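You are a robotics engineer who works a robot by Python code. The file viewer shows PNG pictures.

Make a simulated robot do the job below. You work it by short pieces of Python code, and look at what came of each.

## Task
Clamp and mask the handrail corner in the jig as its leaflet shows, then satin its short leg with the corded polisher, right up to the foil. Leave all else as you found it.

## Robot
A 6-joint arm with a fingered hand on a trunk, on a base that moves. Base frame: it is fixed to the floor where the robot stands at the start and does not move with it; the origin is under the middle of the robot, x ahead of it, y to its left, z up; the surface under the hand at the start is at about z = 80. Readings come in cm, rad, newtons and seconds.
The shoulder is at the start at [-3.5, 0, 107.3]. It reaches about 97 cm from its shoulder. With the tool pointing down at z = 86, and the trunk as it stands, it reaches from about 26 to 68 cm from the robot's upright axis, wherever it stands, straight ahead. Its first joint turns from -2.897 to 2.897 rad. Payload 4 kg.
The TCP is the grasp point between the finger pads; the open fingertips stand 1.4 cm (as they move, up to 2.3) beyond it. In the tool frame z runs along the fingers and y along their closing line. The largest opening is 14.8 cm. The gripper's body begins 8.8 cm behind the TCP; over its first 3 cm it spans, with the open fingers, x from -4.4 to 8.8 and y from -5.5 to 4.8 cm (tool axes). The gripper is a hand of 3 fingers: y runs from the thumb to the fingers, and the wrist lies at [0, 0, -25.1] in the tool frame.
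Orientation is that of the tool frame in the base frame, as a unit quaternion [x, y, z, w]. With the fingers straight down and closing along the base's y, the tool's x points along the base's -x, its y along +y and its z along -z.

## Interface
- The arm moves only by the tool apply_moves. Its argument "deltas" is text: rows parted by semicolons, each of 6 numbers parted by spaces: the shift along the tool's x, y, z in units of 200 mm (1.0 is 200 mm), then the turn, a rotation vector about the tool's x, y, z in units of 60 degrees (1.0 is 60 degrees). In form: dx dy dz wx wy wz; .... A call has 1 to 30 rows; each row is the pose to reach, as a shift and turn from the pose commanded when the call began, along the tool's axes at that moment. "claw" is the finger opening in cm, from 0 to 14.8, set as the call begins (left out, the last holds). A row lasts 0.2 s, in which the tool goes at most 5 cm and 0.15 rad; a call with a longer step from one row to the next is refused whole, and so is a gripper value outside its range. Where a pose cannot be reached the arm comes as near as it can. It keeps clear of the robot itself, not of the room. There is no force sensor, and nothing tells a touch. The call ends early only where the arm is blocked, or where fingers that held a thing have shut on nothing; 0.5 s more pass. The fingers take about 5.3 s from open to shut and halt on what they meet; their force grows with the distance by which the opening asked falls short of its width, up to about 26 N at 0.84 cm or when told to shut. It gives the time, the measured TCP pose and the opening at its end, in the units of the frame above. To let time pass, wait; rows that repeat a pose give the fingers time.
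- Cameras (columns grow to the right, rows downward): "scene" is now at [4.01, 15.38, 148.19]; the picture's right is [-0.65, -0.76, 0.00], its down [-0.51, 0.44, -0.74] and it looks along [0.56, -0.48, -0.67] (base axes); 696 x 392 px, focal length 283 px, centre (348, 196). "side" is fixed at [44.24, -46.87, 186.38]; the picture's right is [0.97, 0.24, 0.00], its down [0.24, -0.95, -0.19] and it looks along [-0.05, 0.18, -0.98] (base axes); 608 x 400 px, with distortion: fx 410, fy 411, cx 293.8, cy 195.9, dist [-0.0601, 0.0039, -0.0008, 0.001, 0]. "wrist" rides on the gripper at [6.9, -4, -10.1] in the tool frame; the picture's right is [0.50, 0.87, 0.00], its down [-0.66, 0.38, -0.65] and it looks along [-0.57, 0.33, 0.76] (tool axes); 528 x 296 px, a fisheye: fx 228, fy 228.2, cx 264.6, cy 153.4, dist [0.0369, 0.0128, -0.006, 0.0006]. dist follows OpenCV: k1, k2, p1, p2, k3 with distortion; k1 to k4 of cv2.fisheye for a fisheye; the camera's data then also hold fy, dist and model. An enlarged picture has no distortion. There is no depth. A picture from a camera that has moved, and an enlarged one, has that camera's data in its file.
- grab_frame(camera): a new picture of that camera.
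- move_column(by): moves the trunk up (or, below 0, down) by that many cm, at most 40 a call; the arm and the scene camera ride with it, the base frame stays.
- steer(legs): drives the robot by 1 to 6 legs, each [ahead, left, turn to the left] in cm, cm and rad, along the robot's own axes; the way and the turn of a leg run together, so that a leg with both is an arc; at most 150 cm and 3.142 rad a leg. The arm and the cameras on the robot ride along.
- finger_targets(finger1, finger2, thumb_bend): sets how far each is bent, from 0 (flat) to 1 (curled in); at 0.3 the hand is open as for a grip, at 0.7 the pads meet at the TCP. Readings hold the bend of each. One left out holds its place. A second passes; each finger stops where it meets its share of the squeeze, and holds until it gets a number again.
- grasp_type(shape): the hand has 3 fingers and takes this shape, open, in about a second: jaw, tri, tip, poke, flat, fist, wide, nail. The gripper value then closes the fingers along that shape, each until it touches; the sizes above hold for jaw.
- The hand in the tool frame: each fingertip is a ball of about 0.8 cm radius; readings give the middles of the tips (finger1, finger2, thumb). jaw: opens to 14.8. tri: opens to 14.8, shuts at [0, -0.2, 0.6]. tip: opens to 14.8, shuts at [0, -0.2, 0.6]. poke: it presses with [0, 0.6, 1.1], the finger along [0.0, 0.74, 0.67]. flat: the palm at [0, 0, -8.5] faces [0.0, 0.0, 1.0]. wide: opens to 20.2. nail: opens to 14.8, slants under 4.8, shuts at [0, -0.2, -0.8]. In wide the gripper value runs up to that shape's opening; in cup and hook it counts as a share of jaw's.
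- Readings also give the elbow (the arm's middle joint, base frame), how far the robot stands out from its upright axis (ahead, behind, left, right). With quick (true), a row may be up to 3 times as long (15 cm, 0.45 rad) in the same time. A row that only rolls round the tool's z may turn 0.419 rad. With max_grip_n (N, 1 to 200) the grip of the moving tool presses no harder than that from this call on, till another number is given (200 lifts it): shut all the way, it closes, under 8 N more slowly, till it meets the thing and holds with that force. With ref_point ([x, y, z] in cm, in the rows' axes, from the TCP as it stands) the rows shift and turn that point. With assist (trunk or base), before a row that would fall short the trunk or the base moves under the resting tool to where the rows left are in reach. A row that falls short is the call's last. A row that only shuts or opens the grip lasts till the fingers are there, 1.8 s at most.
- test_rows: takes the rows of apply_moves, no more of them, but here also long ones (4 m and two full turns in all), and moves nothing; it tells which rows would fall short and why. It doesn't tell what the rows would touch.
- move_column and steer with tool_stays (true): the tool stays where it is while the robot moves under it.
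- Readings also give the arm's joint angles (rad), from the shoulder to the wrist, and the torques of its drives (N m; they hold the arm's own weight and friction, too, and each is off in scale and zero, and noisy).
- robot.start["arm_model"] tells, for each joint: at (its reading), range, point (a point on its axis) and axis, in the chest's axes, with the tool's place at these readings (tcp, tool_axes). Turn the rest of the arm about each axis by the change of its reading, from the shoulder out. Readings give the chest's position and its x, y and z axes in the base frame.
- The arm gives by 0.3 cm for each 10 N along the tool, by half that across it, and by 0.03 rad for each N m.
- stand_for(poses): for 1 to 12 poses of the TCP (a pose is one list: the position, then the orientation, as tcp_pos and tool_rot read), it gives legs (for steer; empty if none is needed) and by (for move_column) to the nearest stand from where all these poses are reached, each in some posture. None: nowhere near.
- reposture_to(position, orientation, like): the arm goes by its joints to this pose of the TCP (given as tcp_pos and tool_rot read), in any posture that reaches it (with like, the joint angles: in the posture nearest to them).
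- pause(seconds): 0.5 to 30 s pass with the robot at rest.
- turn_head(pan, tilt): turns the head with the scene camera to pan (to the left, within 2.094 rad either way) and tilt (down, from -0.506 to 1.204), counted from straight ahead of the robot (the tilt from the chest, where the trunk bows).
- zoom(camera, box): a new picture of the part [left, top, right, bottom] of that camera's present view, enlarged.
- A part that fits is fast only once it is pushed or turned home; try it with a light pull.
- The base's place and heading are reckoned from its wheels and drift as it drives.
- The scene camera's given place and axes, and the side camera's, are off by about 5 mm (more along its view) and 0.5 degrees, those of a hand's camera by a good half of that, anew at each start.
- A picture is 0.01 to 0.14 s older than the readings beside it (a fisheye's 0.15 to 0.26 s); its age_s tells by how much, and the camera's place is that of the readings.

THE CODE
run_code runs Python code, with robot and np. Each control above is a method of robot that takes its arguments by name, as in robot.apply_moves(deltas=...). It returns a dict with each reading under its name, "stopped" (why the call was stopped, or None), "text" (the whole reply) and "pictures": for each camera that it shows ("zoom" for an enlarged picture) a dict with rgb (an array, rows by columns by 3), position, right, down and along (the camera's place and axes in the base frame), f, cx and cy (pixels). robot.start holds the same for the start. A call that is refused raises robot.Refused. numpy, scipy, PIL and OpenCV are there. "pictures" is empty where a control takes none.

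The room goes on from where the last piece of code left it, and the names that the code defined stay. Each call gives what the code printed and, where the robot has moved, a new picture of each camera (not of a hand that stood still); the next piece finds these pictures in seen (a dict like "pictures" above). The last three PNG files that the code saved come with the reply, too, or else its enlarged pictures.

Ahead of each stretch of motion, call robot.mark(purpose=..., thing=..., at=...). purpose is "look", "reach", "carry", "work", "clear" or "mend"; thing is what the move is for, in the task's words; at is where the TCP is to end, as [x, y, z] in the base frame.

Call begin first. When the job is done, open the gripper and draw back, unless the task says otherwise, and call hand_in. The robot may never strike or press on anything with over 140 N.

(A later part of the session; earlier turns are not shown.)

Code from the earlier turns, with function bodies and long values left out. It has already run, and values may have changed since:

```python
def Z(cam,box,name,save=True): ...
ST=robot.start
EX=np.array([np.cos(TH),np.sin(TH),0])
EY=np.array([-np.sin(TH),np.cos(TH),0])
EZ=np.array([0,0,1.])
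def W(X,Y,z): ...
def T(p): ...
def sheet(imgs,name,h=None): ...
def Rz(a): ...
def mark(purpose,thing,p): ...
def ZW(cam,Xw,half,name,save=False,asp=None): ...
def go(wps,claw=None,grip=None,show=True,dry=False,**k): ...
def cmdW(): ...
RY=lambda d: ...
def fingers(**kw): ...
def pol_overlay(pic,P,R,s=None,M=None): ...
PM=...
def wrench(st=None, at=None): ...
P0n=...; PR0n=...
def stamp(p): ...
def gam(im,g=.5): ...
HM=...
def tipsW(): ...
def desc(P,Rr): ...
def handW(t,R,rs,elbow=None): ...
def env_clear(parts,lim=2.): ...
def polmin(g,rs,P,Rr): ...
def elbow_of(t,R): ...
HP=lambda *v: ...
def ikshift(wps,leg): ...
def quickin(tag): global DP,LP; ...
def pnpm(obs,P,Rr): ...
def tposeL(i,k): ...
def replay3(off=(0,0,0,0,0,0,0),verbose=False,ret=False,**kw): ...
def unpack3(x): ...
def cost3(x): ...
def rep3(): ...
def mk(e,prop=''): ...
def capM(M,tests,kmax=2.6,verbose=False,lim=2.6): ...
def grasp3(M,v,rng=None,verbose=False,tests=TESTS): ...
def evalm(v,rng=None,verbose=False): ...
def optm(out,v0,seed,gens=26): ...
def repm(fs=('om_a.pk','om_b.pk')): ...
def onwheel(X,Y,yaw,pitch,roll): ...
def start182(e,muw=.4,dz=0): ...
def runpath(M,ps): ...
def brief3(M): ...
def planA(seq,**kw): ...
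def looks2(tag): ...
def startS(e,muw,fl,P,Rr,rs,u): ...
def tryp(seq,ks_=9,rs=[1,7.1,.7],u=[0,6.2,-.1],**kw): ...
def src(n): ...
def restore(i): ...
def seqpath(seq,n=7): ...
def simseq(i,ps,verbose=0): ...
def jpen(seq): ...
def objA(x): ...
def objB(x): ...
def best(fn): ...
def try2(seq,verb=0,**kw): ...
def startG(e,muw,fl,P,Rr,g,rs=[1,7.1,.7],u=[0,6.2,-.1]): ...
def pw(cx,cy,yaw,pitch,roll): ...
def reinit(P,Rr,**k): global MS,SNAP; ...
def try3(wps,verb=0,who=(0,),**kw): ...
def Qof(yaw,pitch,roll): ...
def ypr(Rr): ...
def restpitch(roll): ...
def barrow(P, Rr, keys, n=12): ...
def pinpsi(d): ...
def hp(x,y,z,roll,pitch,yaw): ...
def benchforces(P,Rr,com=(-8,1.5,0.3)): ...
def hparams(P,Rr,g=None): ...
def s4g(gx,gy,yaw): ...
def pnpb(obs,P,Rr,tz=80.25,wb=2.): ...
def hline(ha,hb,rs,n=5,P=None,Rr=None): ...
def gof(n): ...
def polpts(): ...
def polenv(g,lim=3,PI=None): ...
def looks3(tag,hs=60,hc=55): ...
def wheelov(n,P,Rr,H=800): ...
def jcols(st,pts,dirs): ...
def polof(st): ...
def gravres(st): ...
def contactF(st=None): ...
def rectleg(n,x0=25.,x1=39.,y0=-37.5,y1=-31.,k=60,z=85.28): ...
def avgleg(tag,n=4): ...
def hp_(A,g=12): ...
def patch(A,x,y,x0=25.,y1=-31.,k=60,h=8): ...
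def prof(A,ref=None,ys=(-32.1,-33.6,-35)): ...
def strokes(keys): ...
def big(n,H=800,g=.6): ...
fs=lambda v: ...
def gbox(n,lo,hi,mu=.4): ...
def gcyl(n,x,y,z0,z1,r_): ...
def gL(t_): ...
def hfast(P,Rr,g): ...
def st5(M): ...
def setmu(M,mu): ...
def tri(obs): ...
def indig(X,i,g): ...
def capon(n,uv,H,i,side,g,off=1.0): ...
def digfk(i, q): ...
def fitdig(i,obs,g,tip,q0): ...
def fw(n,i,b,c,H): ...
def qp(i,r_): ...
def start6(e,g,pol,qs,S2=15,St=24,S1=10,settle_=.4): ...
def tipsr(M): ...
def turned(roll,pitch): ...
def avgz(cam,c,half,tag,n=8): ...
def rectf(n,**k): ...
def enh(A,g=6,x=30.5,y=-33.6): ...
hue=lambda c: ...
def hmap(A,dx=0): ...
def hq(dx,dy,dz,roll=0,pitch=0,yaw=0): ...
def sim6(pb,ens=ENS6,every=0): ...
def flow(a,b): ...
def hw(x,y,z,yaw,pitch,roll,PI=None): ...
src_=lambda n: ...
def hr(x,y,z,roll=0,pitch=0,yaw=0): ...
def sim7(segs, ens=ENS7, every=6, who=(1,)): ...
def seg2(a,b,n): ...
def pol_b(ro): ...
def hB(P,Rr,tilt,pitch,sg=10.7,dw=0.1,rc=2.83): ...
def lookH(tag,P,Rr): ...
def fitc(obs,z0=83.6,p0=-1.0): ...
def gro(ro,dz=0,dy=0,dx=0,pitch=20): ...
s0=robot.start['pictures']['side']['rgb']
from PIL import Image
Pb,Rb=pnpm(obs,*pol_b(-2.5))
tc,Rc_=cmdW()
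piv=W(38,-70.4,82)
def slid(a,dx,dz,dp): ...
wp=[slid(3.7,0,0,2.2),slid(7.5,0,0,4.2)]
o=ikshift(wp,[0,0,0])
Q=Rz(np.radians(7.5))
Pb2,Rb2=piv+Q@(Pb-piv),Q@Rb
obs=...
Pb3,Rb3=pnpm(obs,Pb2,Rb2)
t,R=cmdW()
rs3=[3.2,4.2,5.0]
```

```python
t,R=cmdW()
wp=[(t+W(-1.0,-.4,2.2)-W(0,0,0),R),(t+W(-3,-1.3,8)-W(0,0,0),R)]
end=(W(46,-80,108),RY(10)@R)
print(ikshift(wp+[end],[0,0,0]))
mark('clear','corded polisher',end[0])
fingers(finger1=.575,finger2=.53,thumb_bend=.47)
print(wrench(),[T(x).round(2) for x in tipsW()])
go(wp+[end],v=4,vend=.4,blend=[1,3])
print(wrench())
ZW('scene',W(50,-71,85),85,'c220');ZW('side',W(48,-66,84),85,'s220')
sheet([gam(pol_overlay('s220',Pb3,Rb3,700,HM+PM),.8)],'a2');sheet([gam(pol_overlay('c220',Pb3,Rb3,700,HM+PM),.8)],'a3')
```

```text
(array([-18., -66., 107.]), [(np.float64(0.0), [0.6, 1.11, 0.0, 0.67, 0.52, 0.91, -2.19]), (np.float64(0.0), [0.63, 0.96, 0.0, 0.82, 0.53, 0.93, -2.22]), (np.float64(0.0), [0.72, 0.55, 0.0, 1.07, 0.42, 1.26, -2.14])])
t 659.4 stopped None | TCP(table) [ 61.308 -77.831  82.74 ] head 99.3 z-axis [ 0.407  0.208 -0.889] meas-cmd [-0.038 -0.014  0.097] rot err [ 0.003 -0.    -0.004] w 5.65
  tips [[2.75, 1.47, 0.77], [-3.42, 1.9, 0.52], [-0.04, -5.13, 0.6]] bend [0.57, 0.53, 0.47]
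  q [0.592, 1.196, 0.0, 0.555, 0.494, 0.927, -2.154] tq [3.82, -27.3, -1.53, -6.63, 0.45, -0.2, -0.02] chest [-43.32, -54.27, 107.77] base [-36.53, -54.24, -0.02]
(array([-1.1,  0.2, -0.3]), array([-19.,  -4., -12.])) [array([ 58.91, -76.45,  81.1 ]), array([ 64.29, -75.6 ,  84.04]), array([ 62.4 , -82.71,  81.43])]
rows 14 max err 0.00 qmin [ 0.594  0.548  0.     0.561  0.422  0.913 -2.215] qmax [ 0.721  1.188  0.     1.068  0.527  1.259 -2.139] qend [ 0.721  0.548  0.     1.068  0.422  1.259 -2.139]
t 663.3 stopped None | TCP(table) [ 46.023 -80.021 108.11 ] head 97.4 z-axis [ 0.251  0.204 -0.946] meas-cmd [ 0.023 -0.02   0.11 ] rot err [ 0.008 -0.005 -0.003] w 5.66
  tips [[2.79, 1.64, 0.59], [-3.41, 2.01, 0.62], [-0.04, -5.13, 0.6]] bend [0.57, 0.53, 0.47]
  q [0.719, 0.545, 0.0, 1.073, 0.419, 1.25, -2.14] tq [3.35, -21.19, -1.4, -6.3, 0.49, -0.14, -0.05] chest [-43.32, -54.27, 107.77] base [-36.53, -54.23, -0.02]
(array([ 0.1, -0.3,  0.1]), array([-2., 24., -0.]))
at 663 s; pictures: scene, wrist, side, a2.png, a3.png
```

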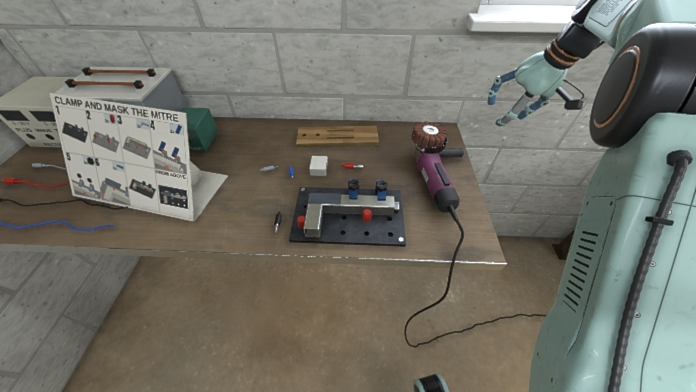

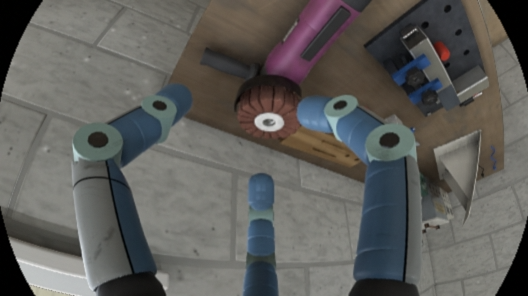

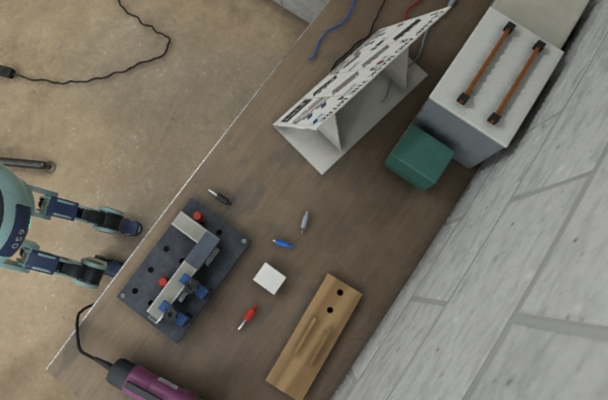

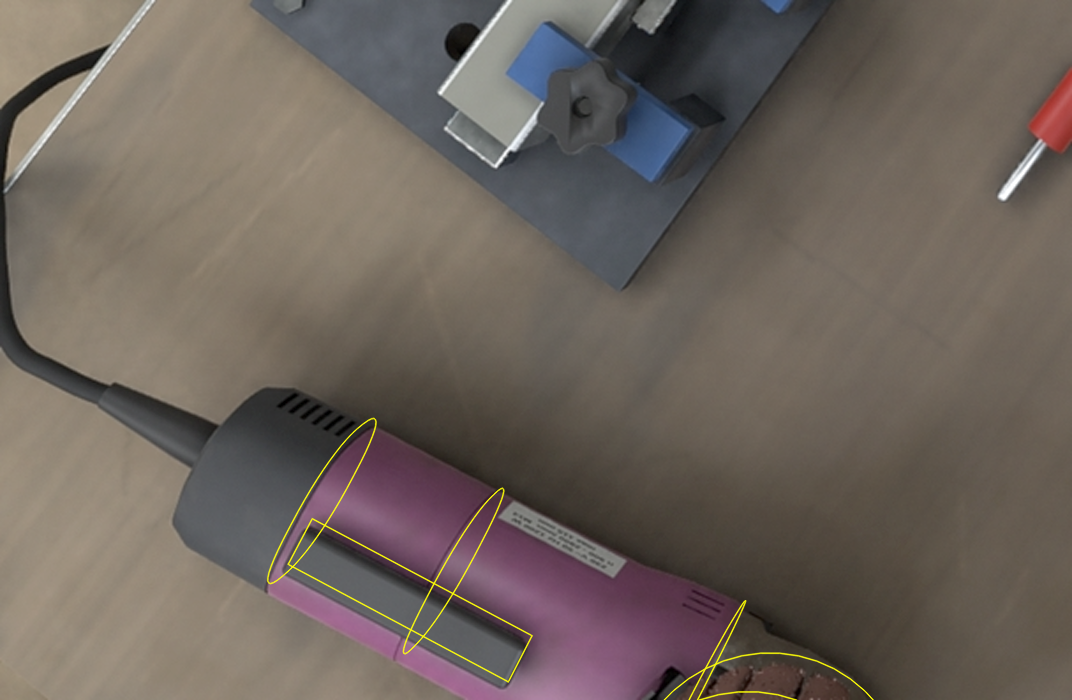

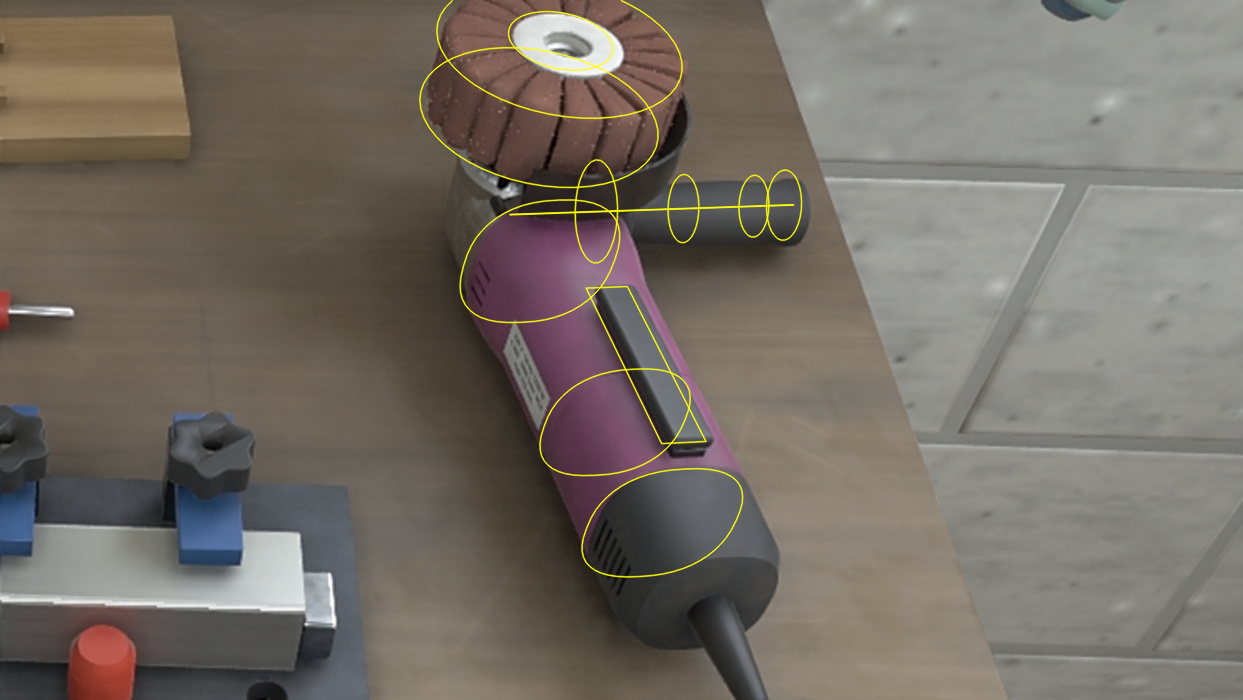

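```python
ZW('side',W(35,-42,84),85,'s221');ZW('scene',W(35,-42,84),66,'c221')
s1=robot.grab_frame(camera='side')['pictures']['side']['rgb']
a=np.hstack([s0,s1]);Image.fromarray(a).resize((int(a.shape[1]*1.5),int(a.shape[0]*1.5)),Image.BICUBIC).save('a1.png')
sheet([gam(big('s221',600),.9),gam(big('c221',600),.9)],'a2')
r=robot.zoom(camera='scene',box=[40,85,230,225]);im=Image.fromarray(r['pictures']['zoom']['rgb']);im.resize((im.width*2,im.height*2),Image.BICUBIC).save('a3.png')
```

```text
at 663 s; pictures: a1.png, a2.png, a3.png
```

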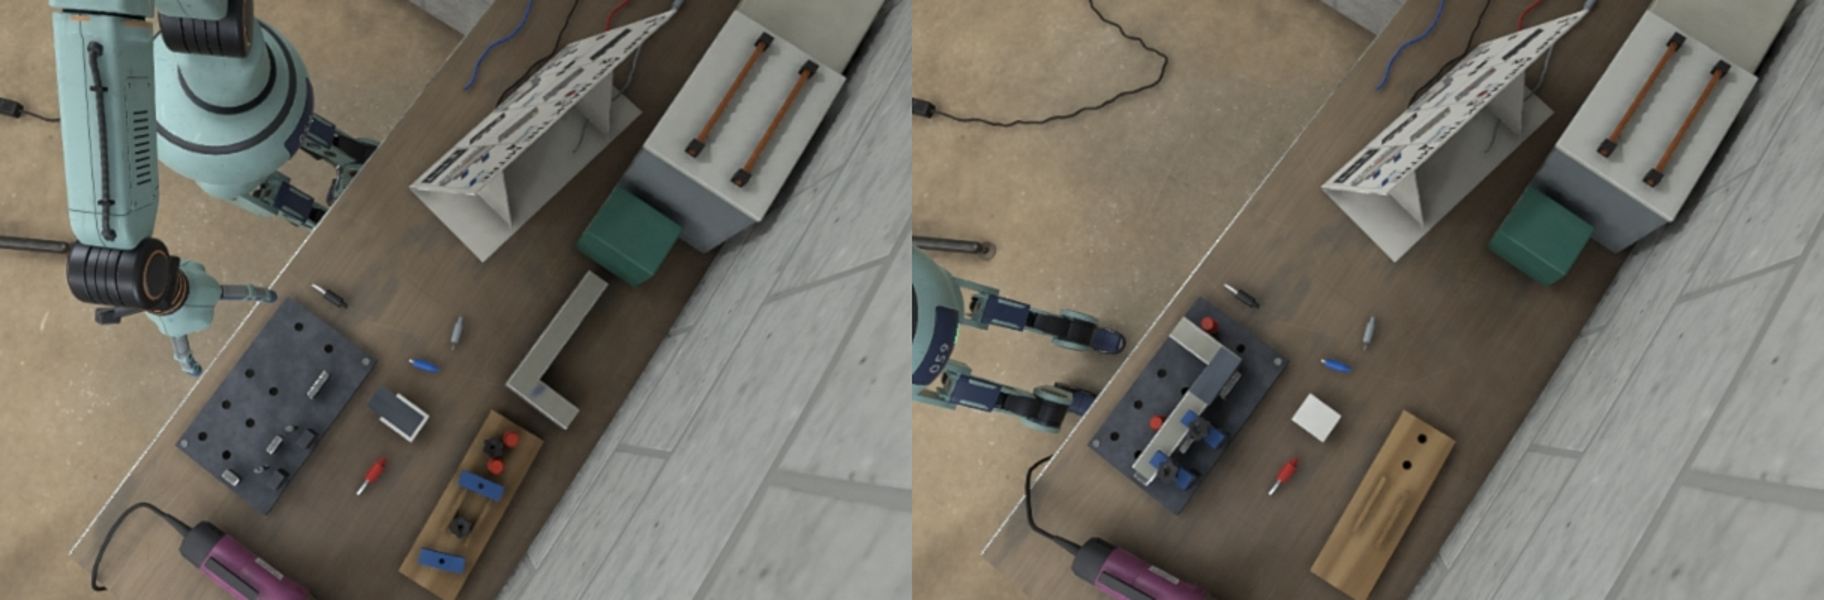

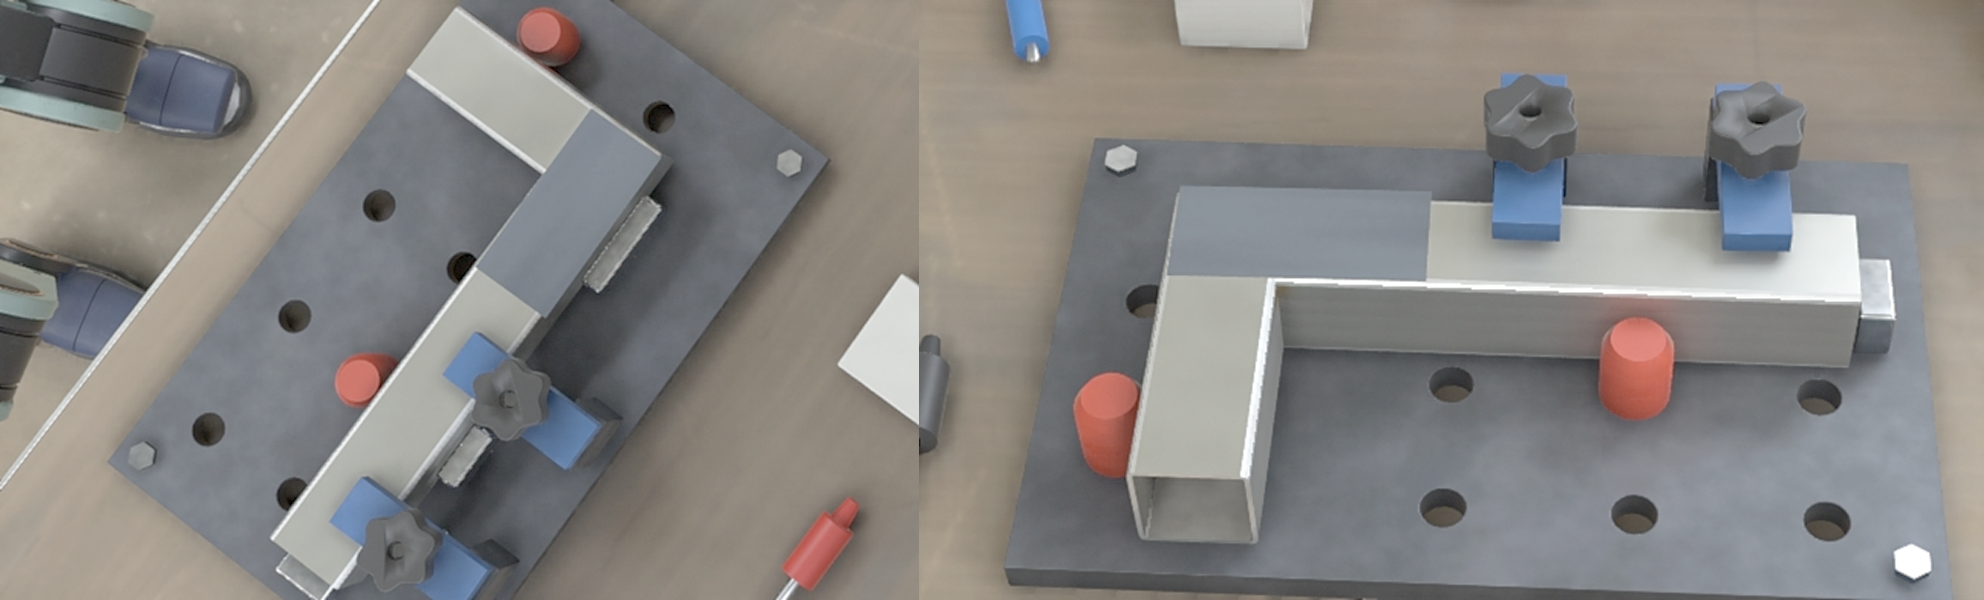

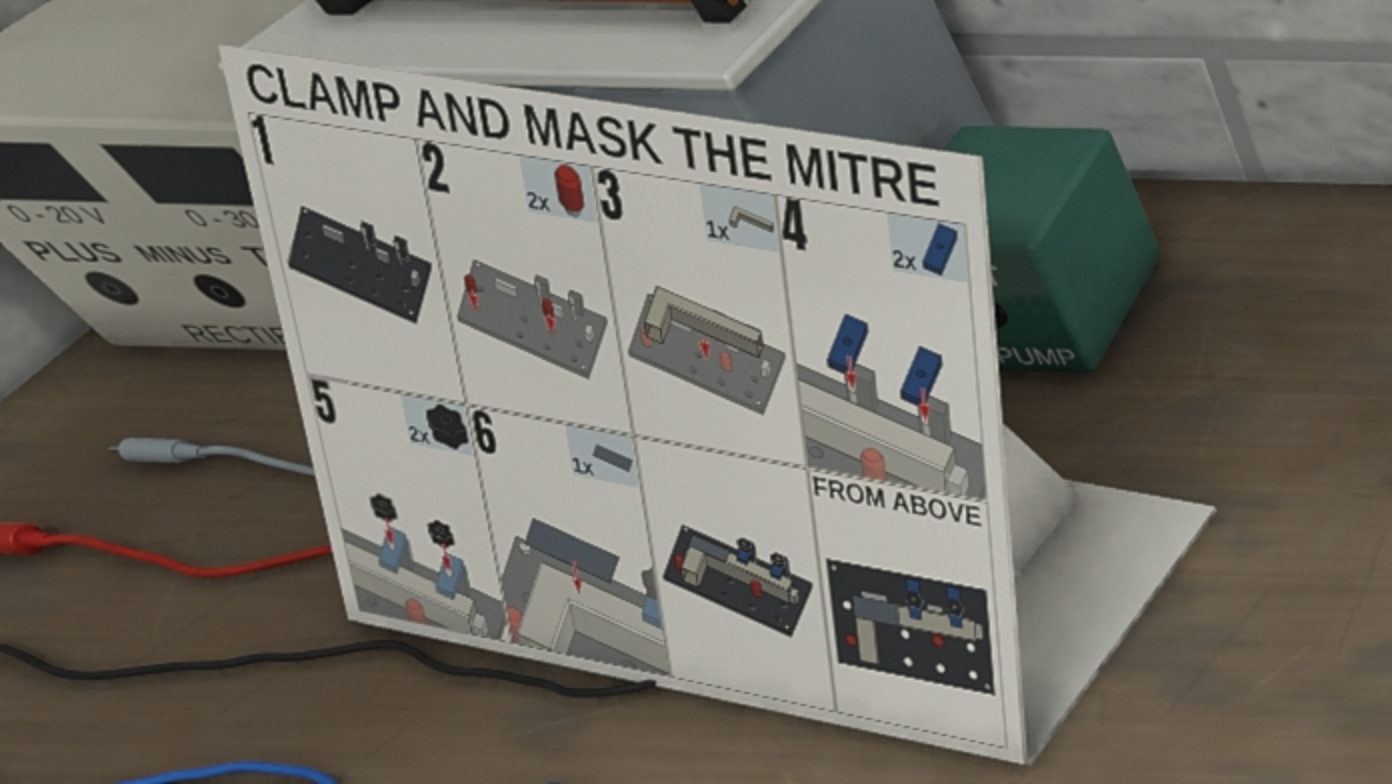

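```python
sheet([gam(big('s193',600),.6),gam(big('s214',600),.6)],'a1');sheet([gam(big('w193',700),.6)],'a2')
```

```text
at 663 s; pictures: a1.png, a2.png
```

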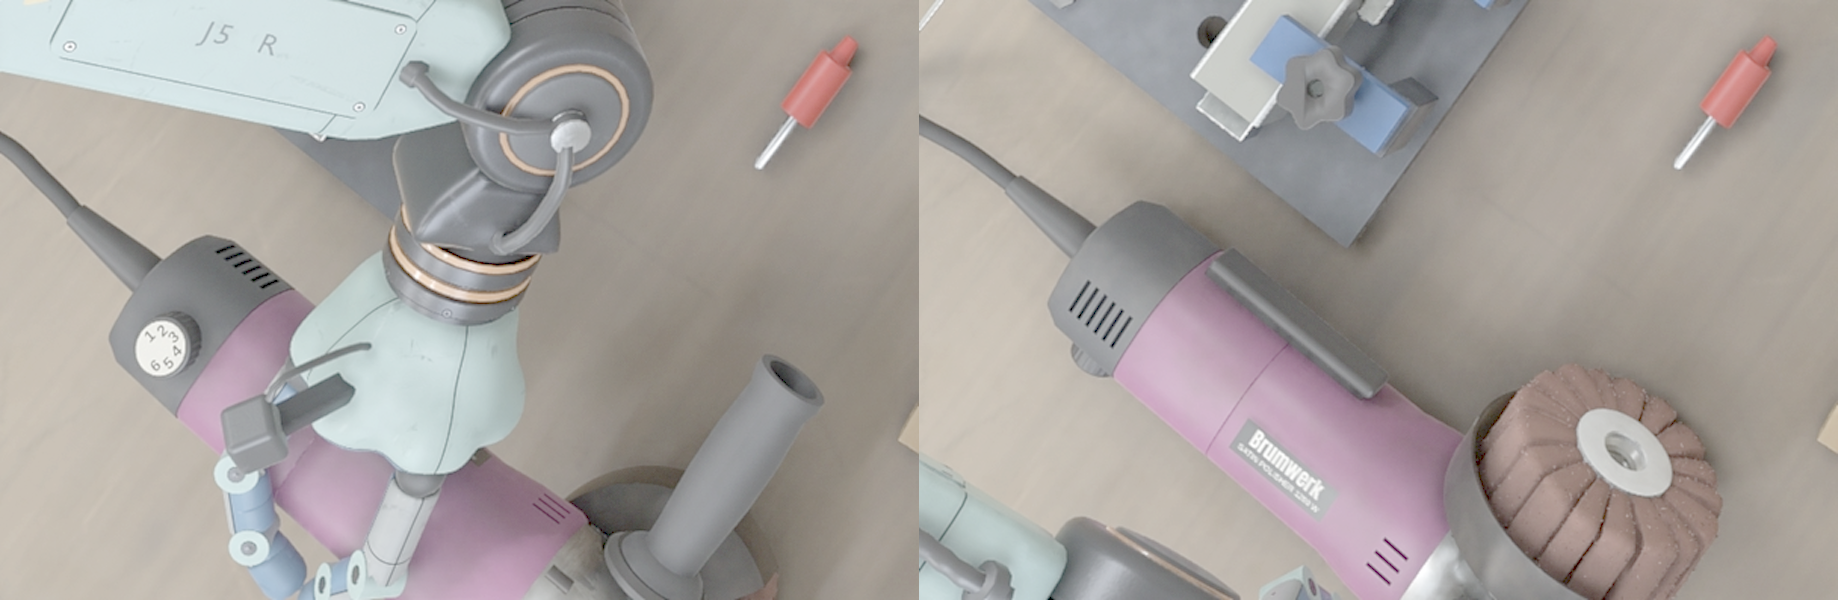

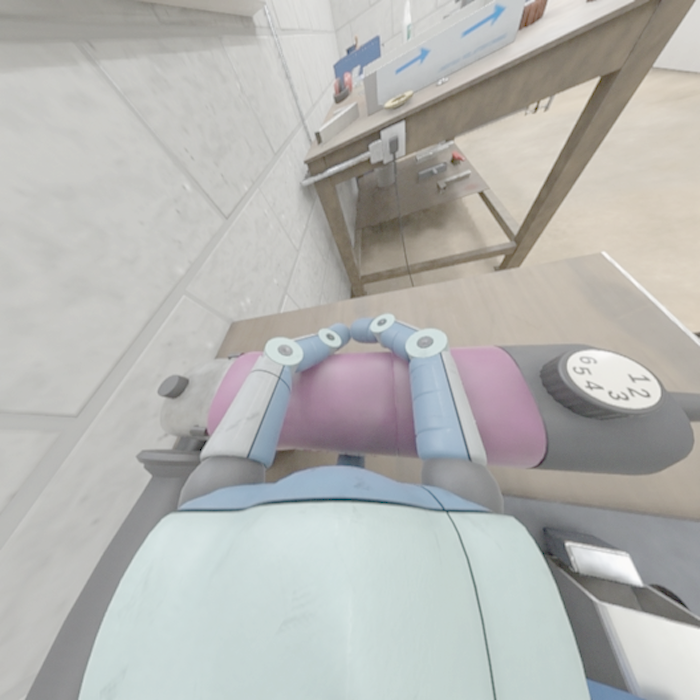

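Request:
hand_in()

```text
Handed in.
```

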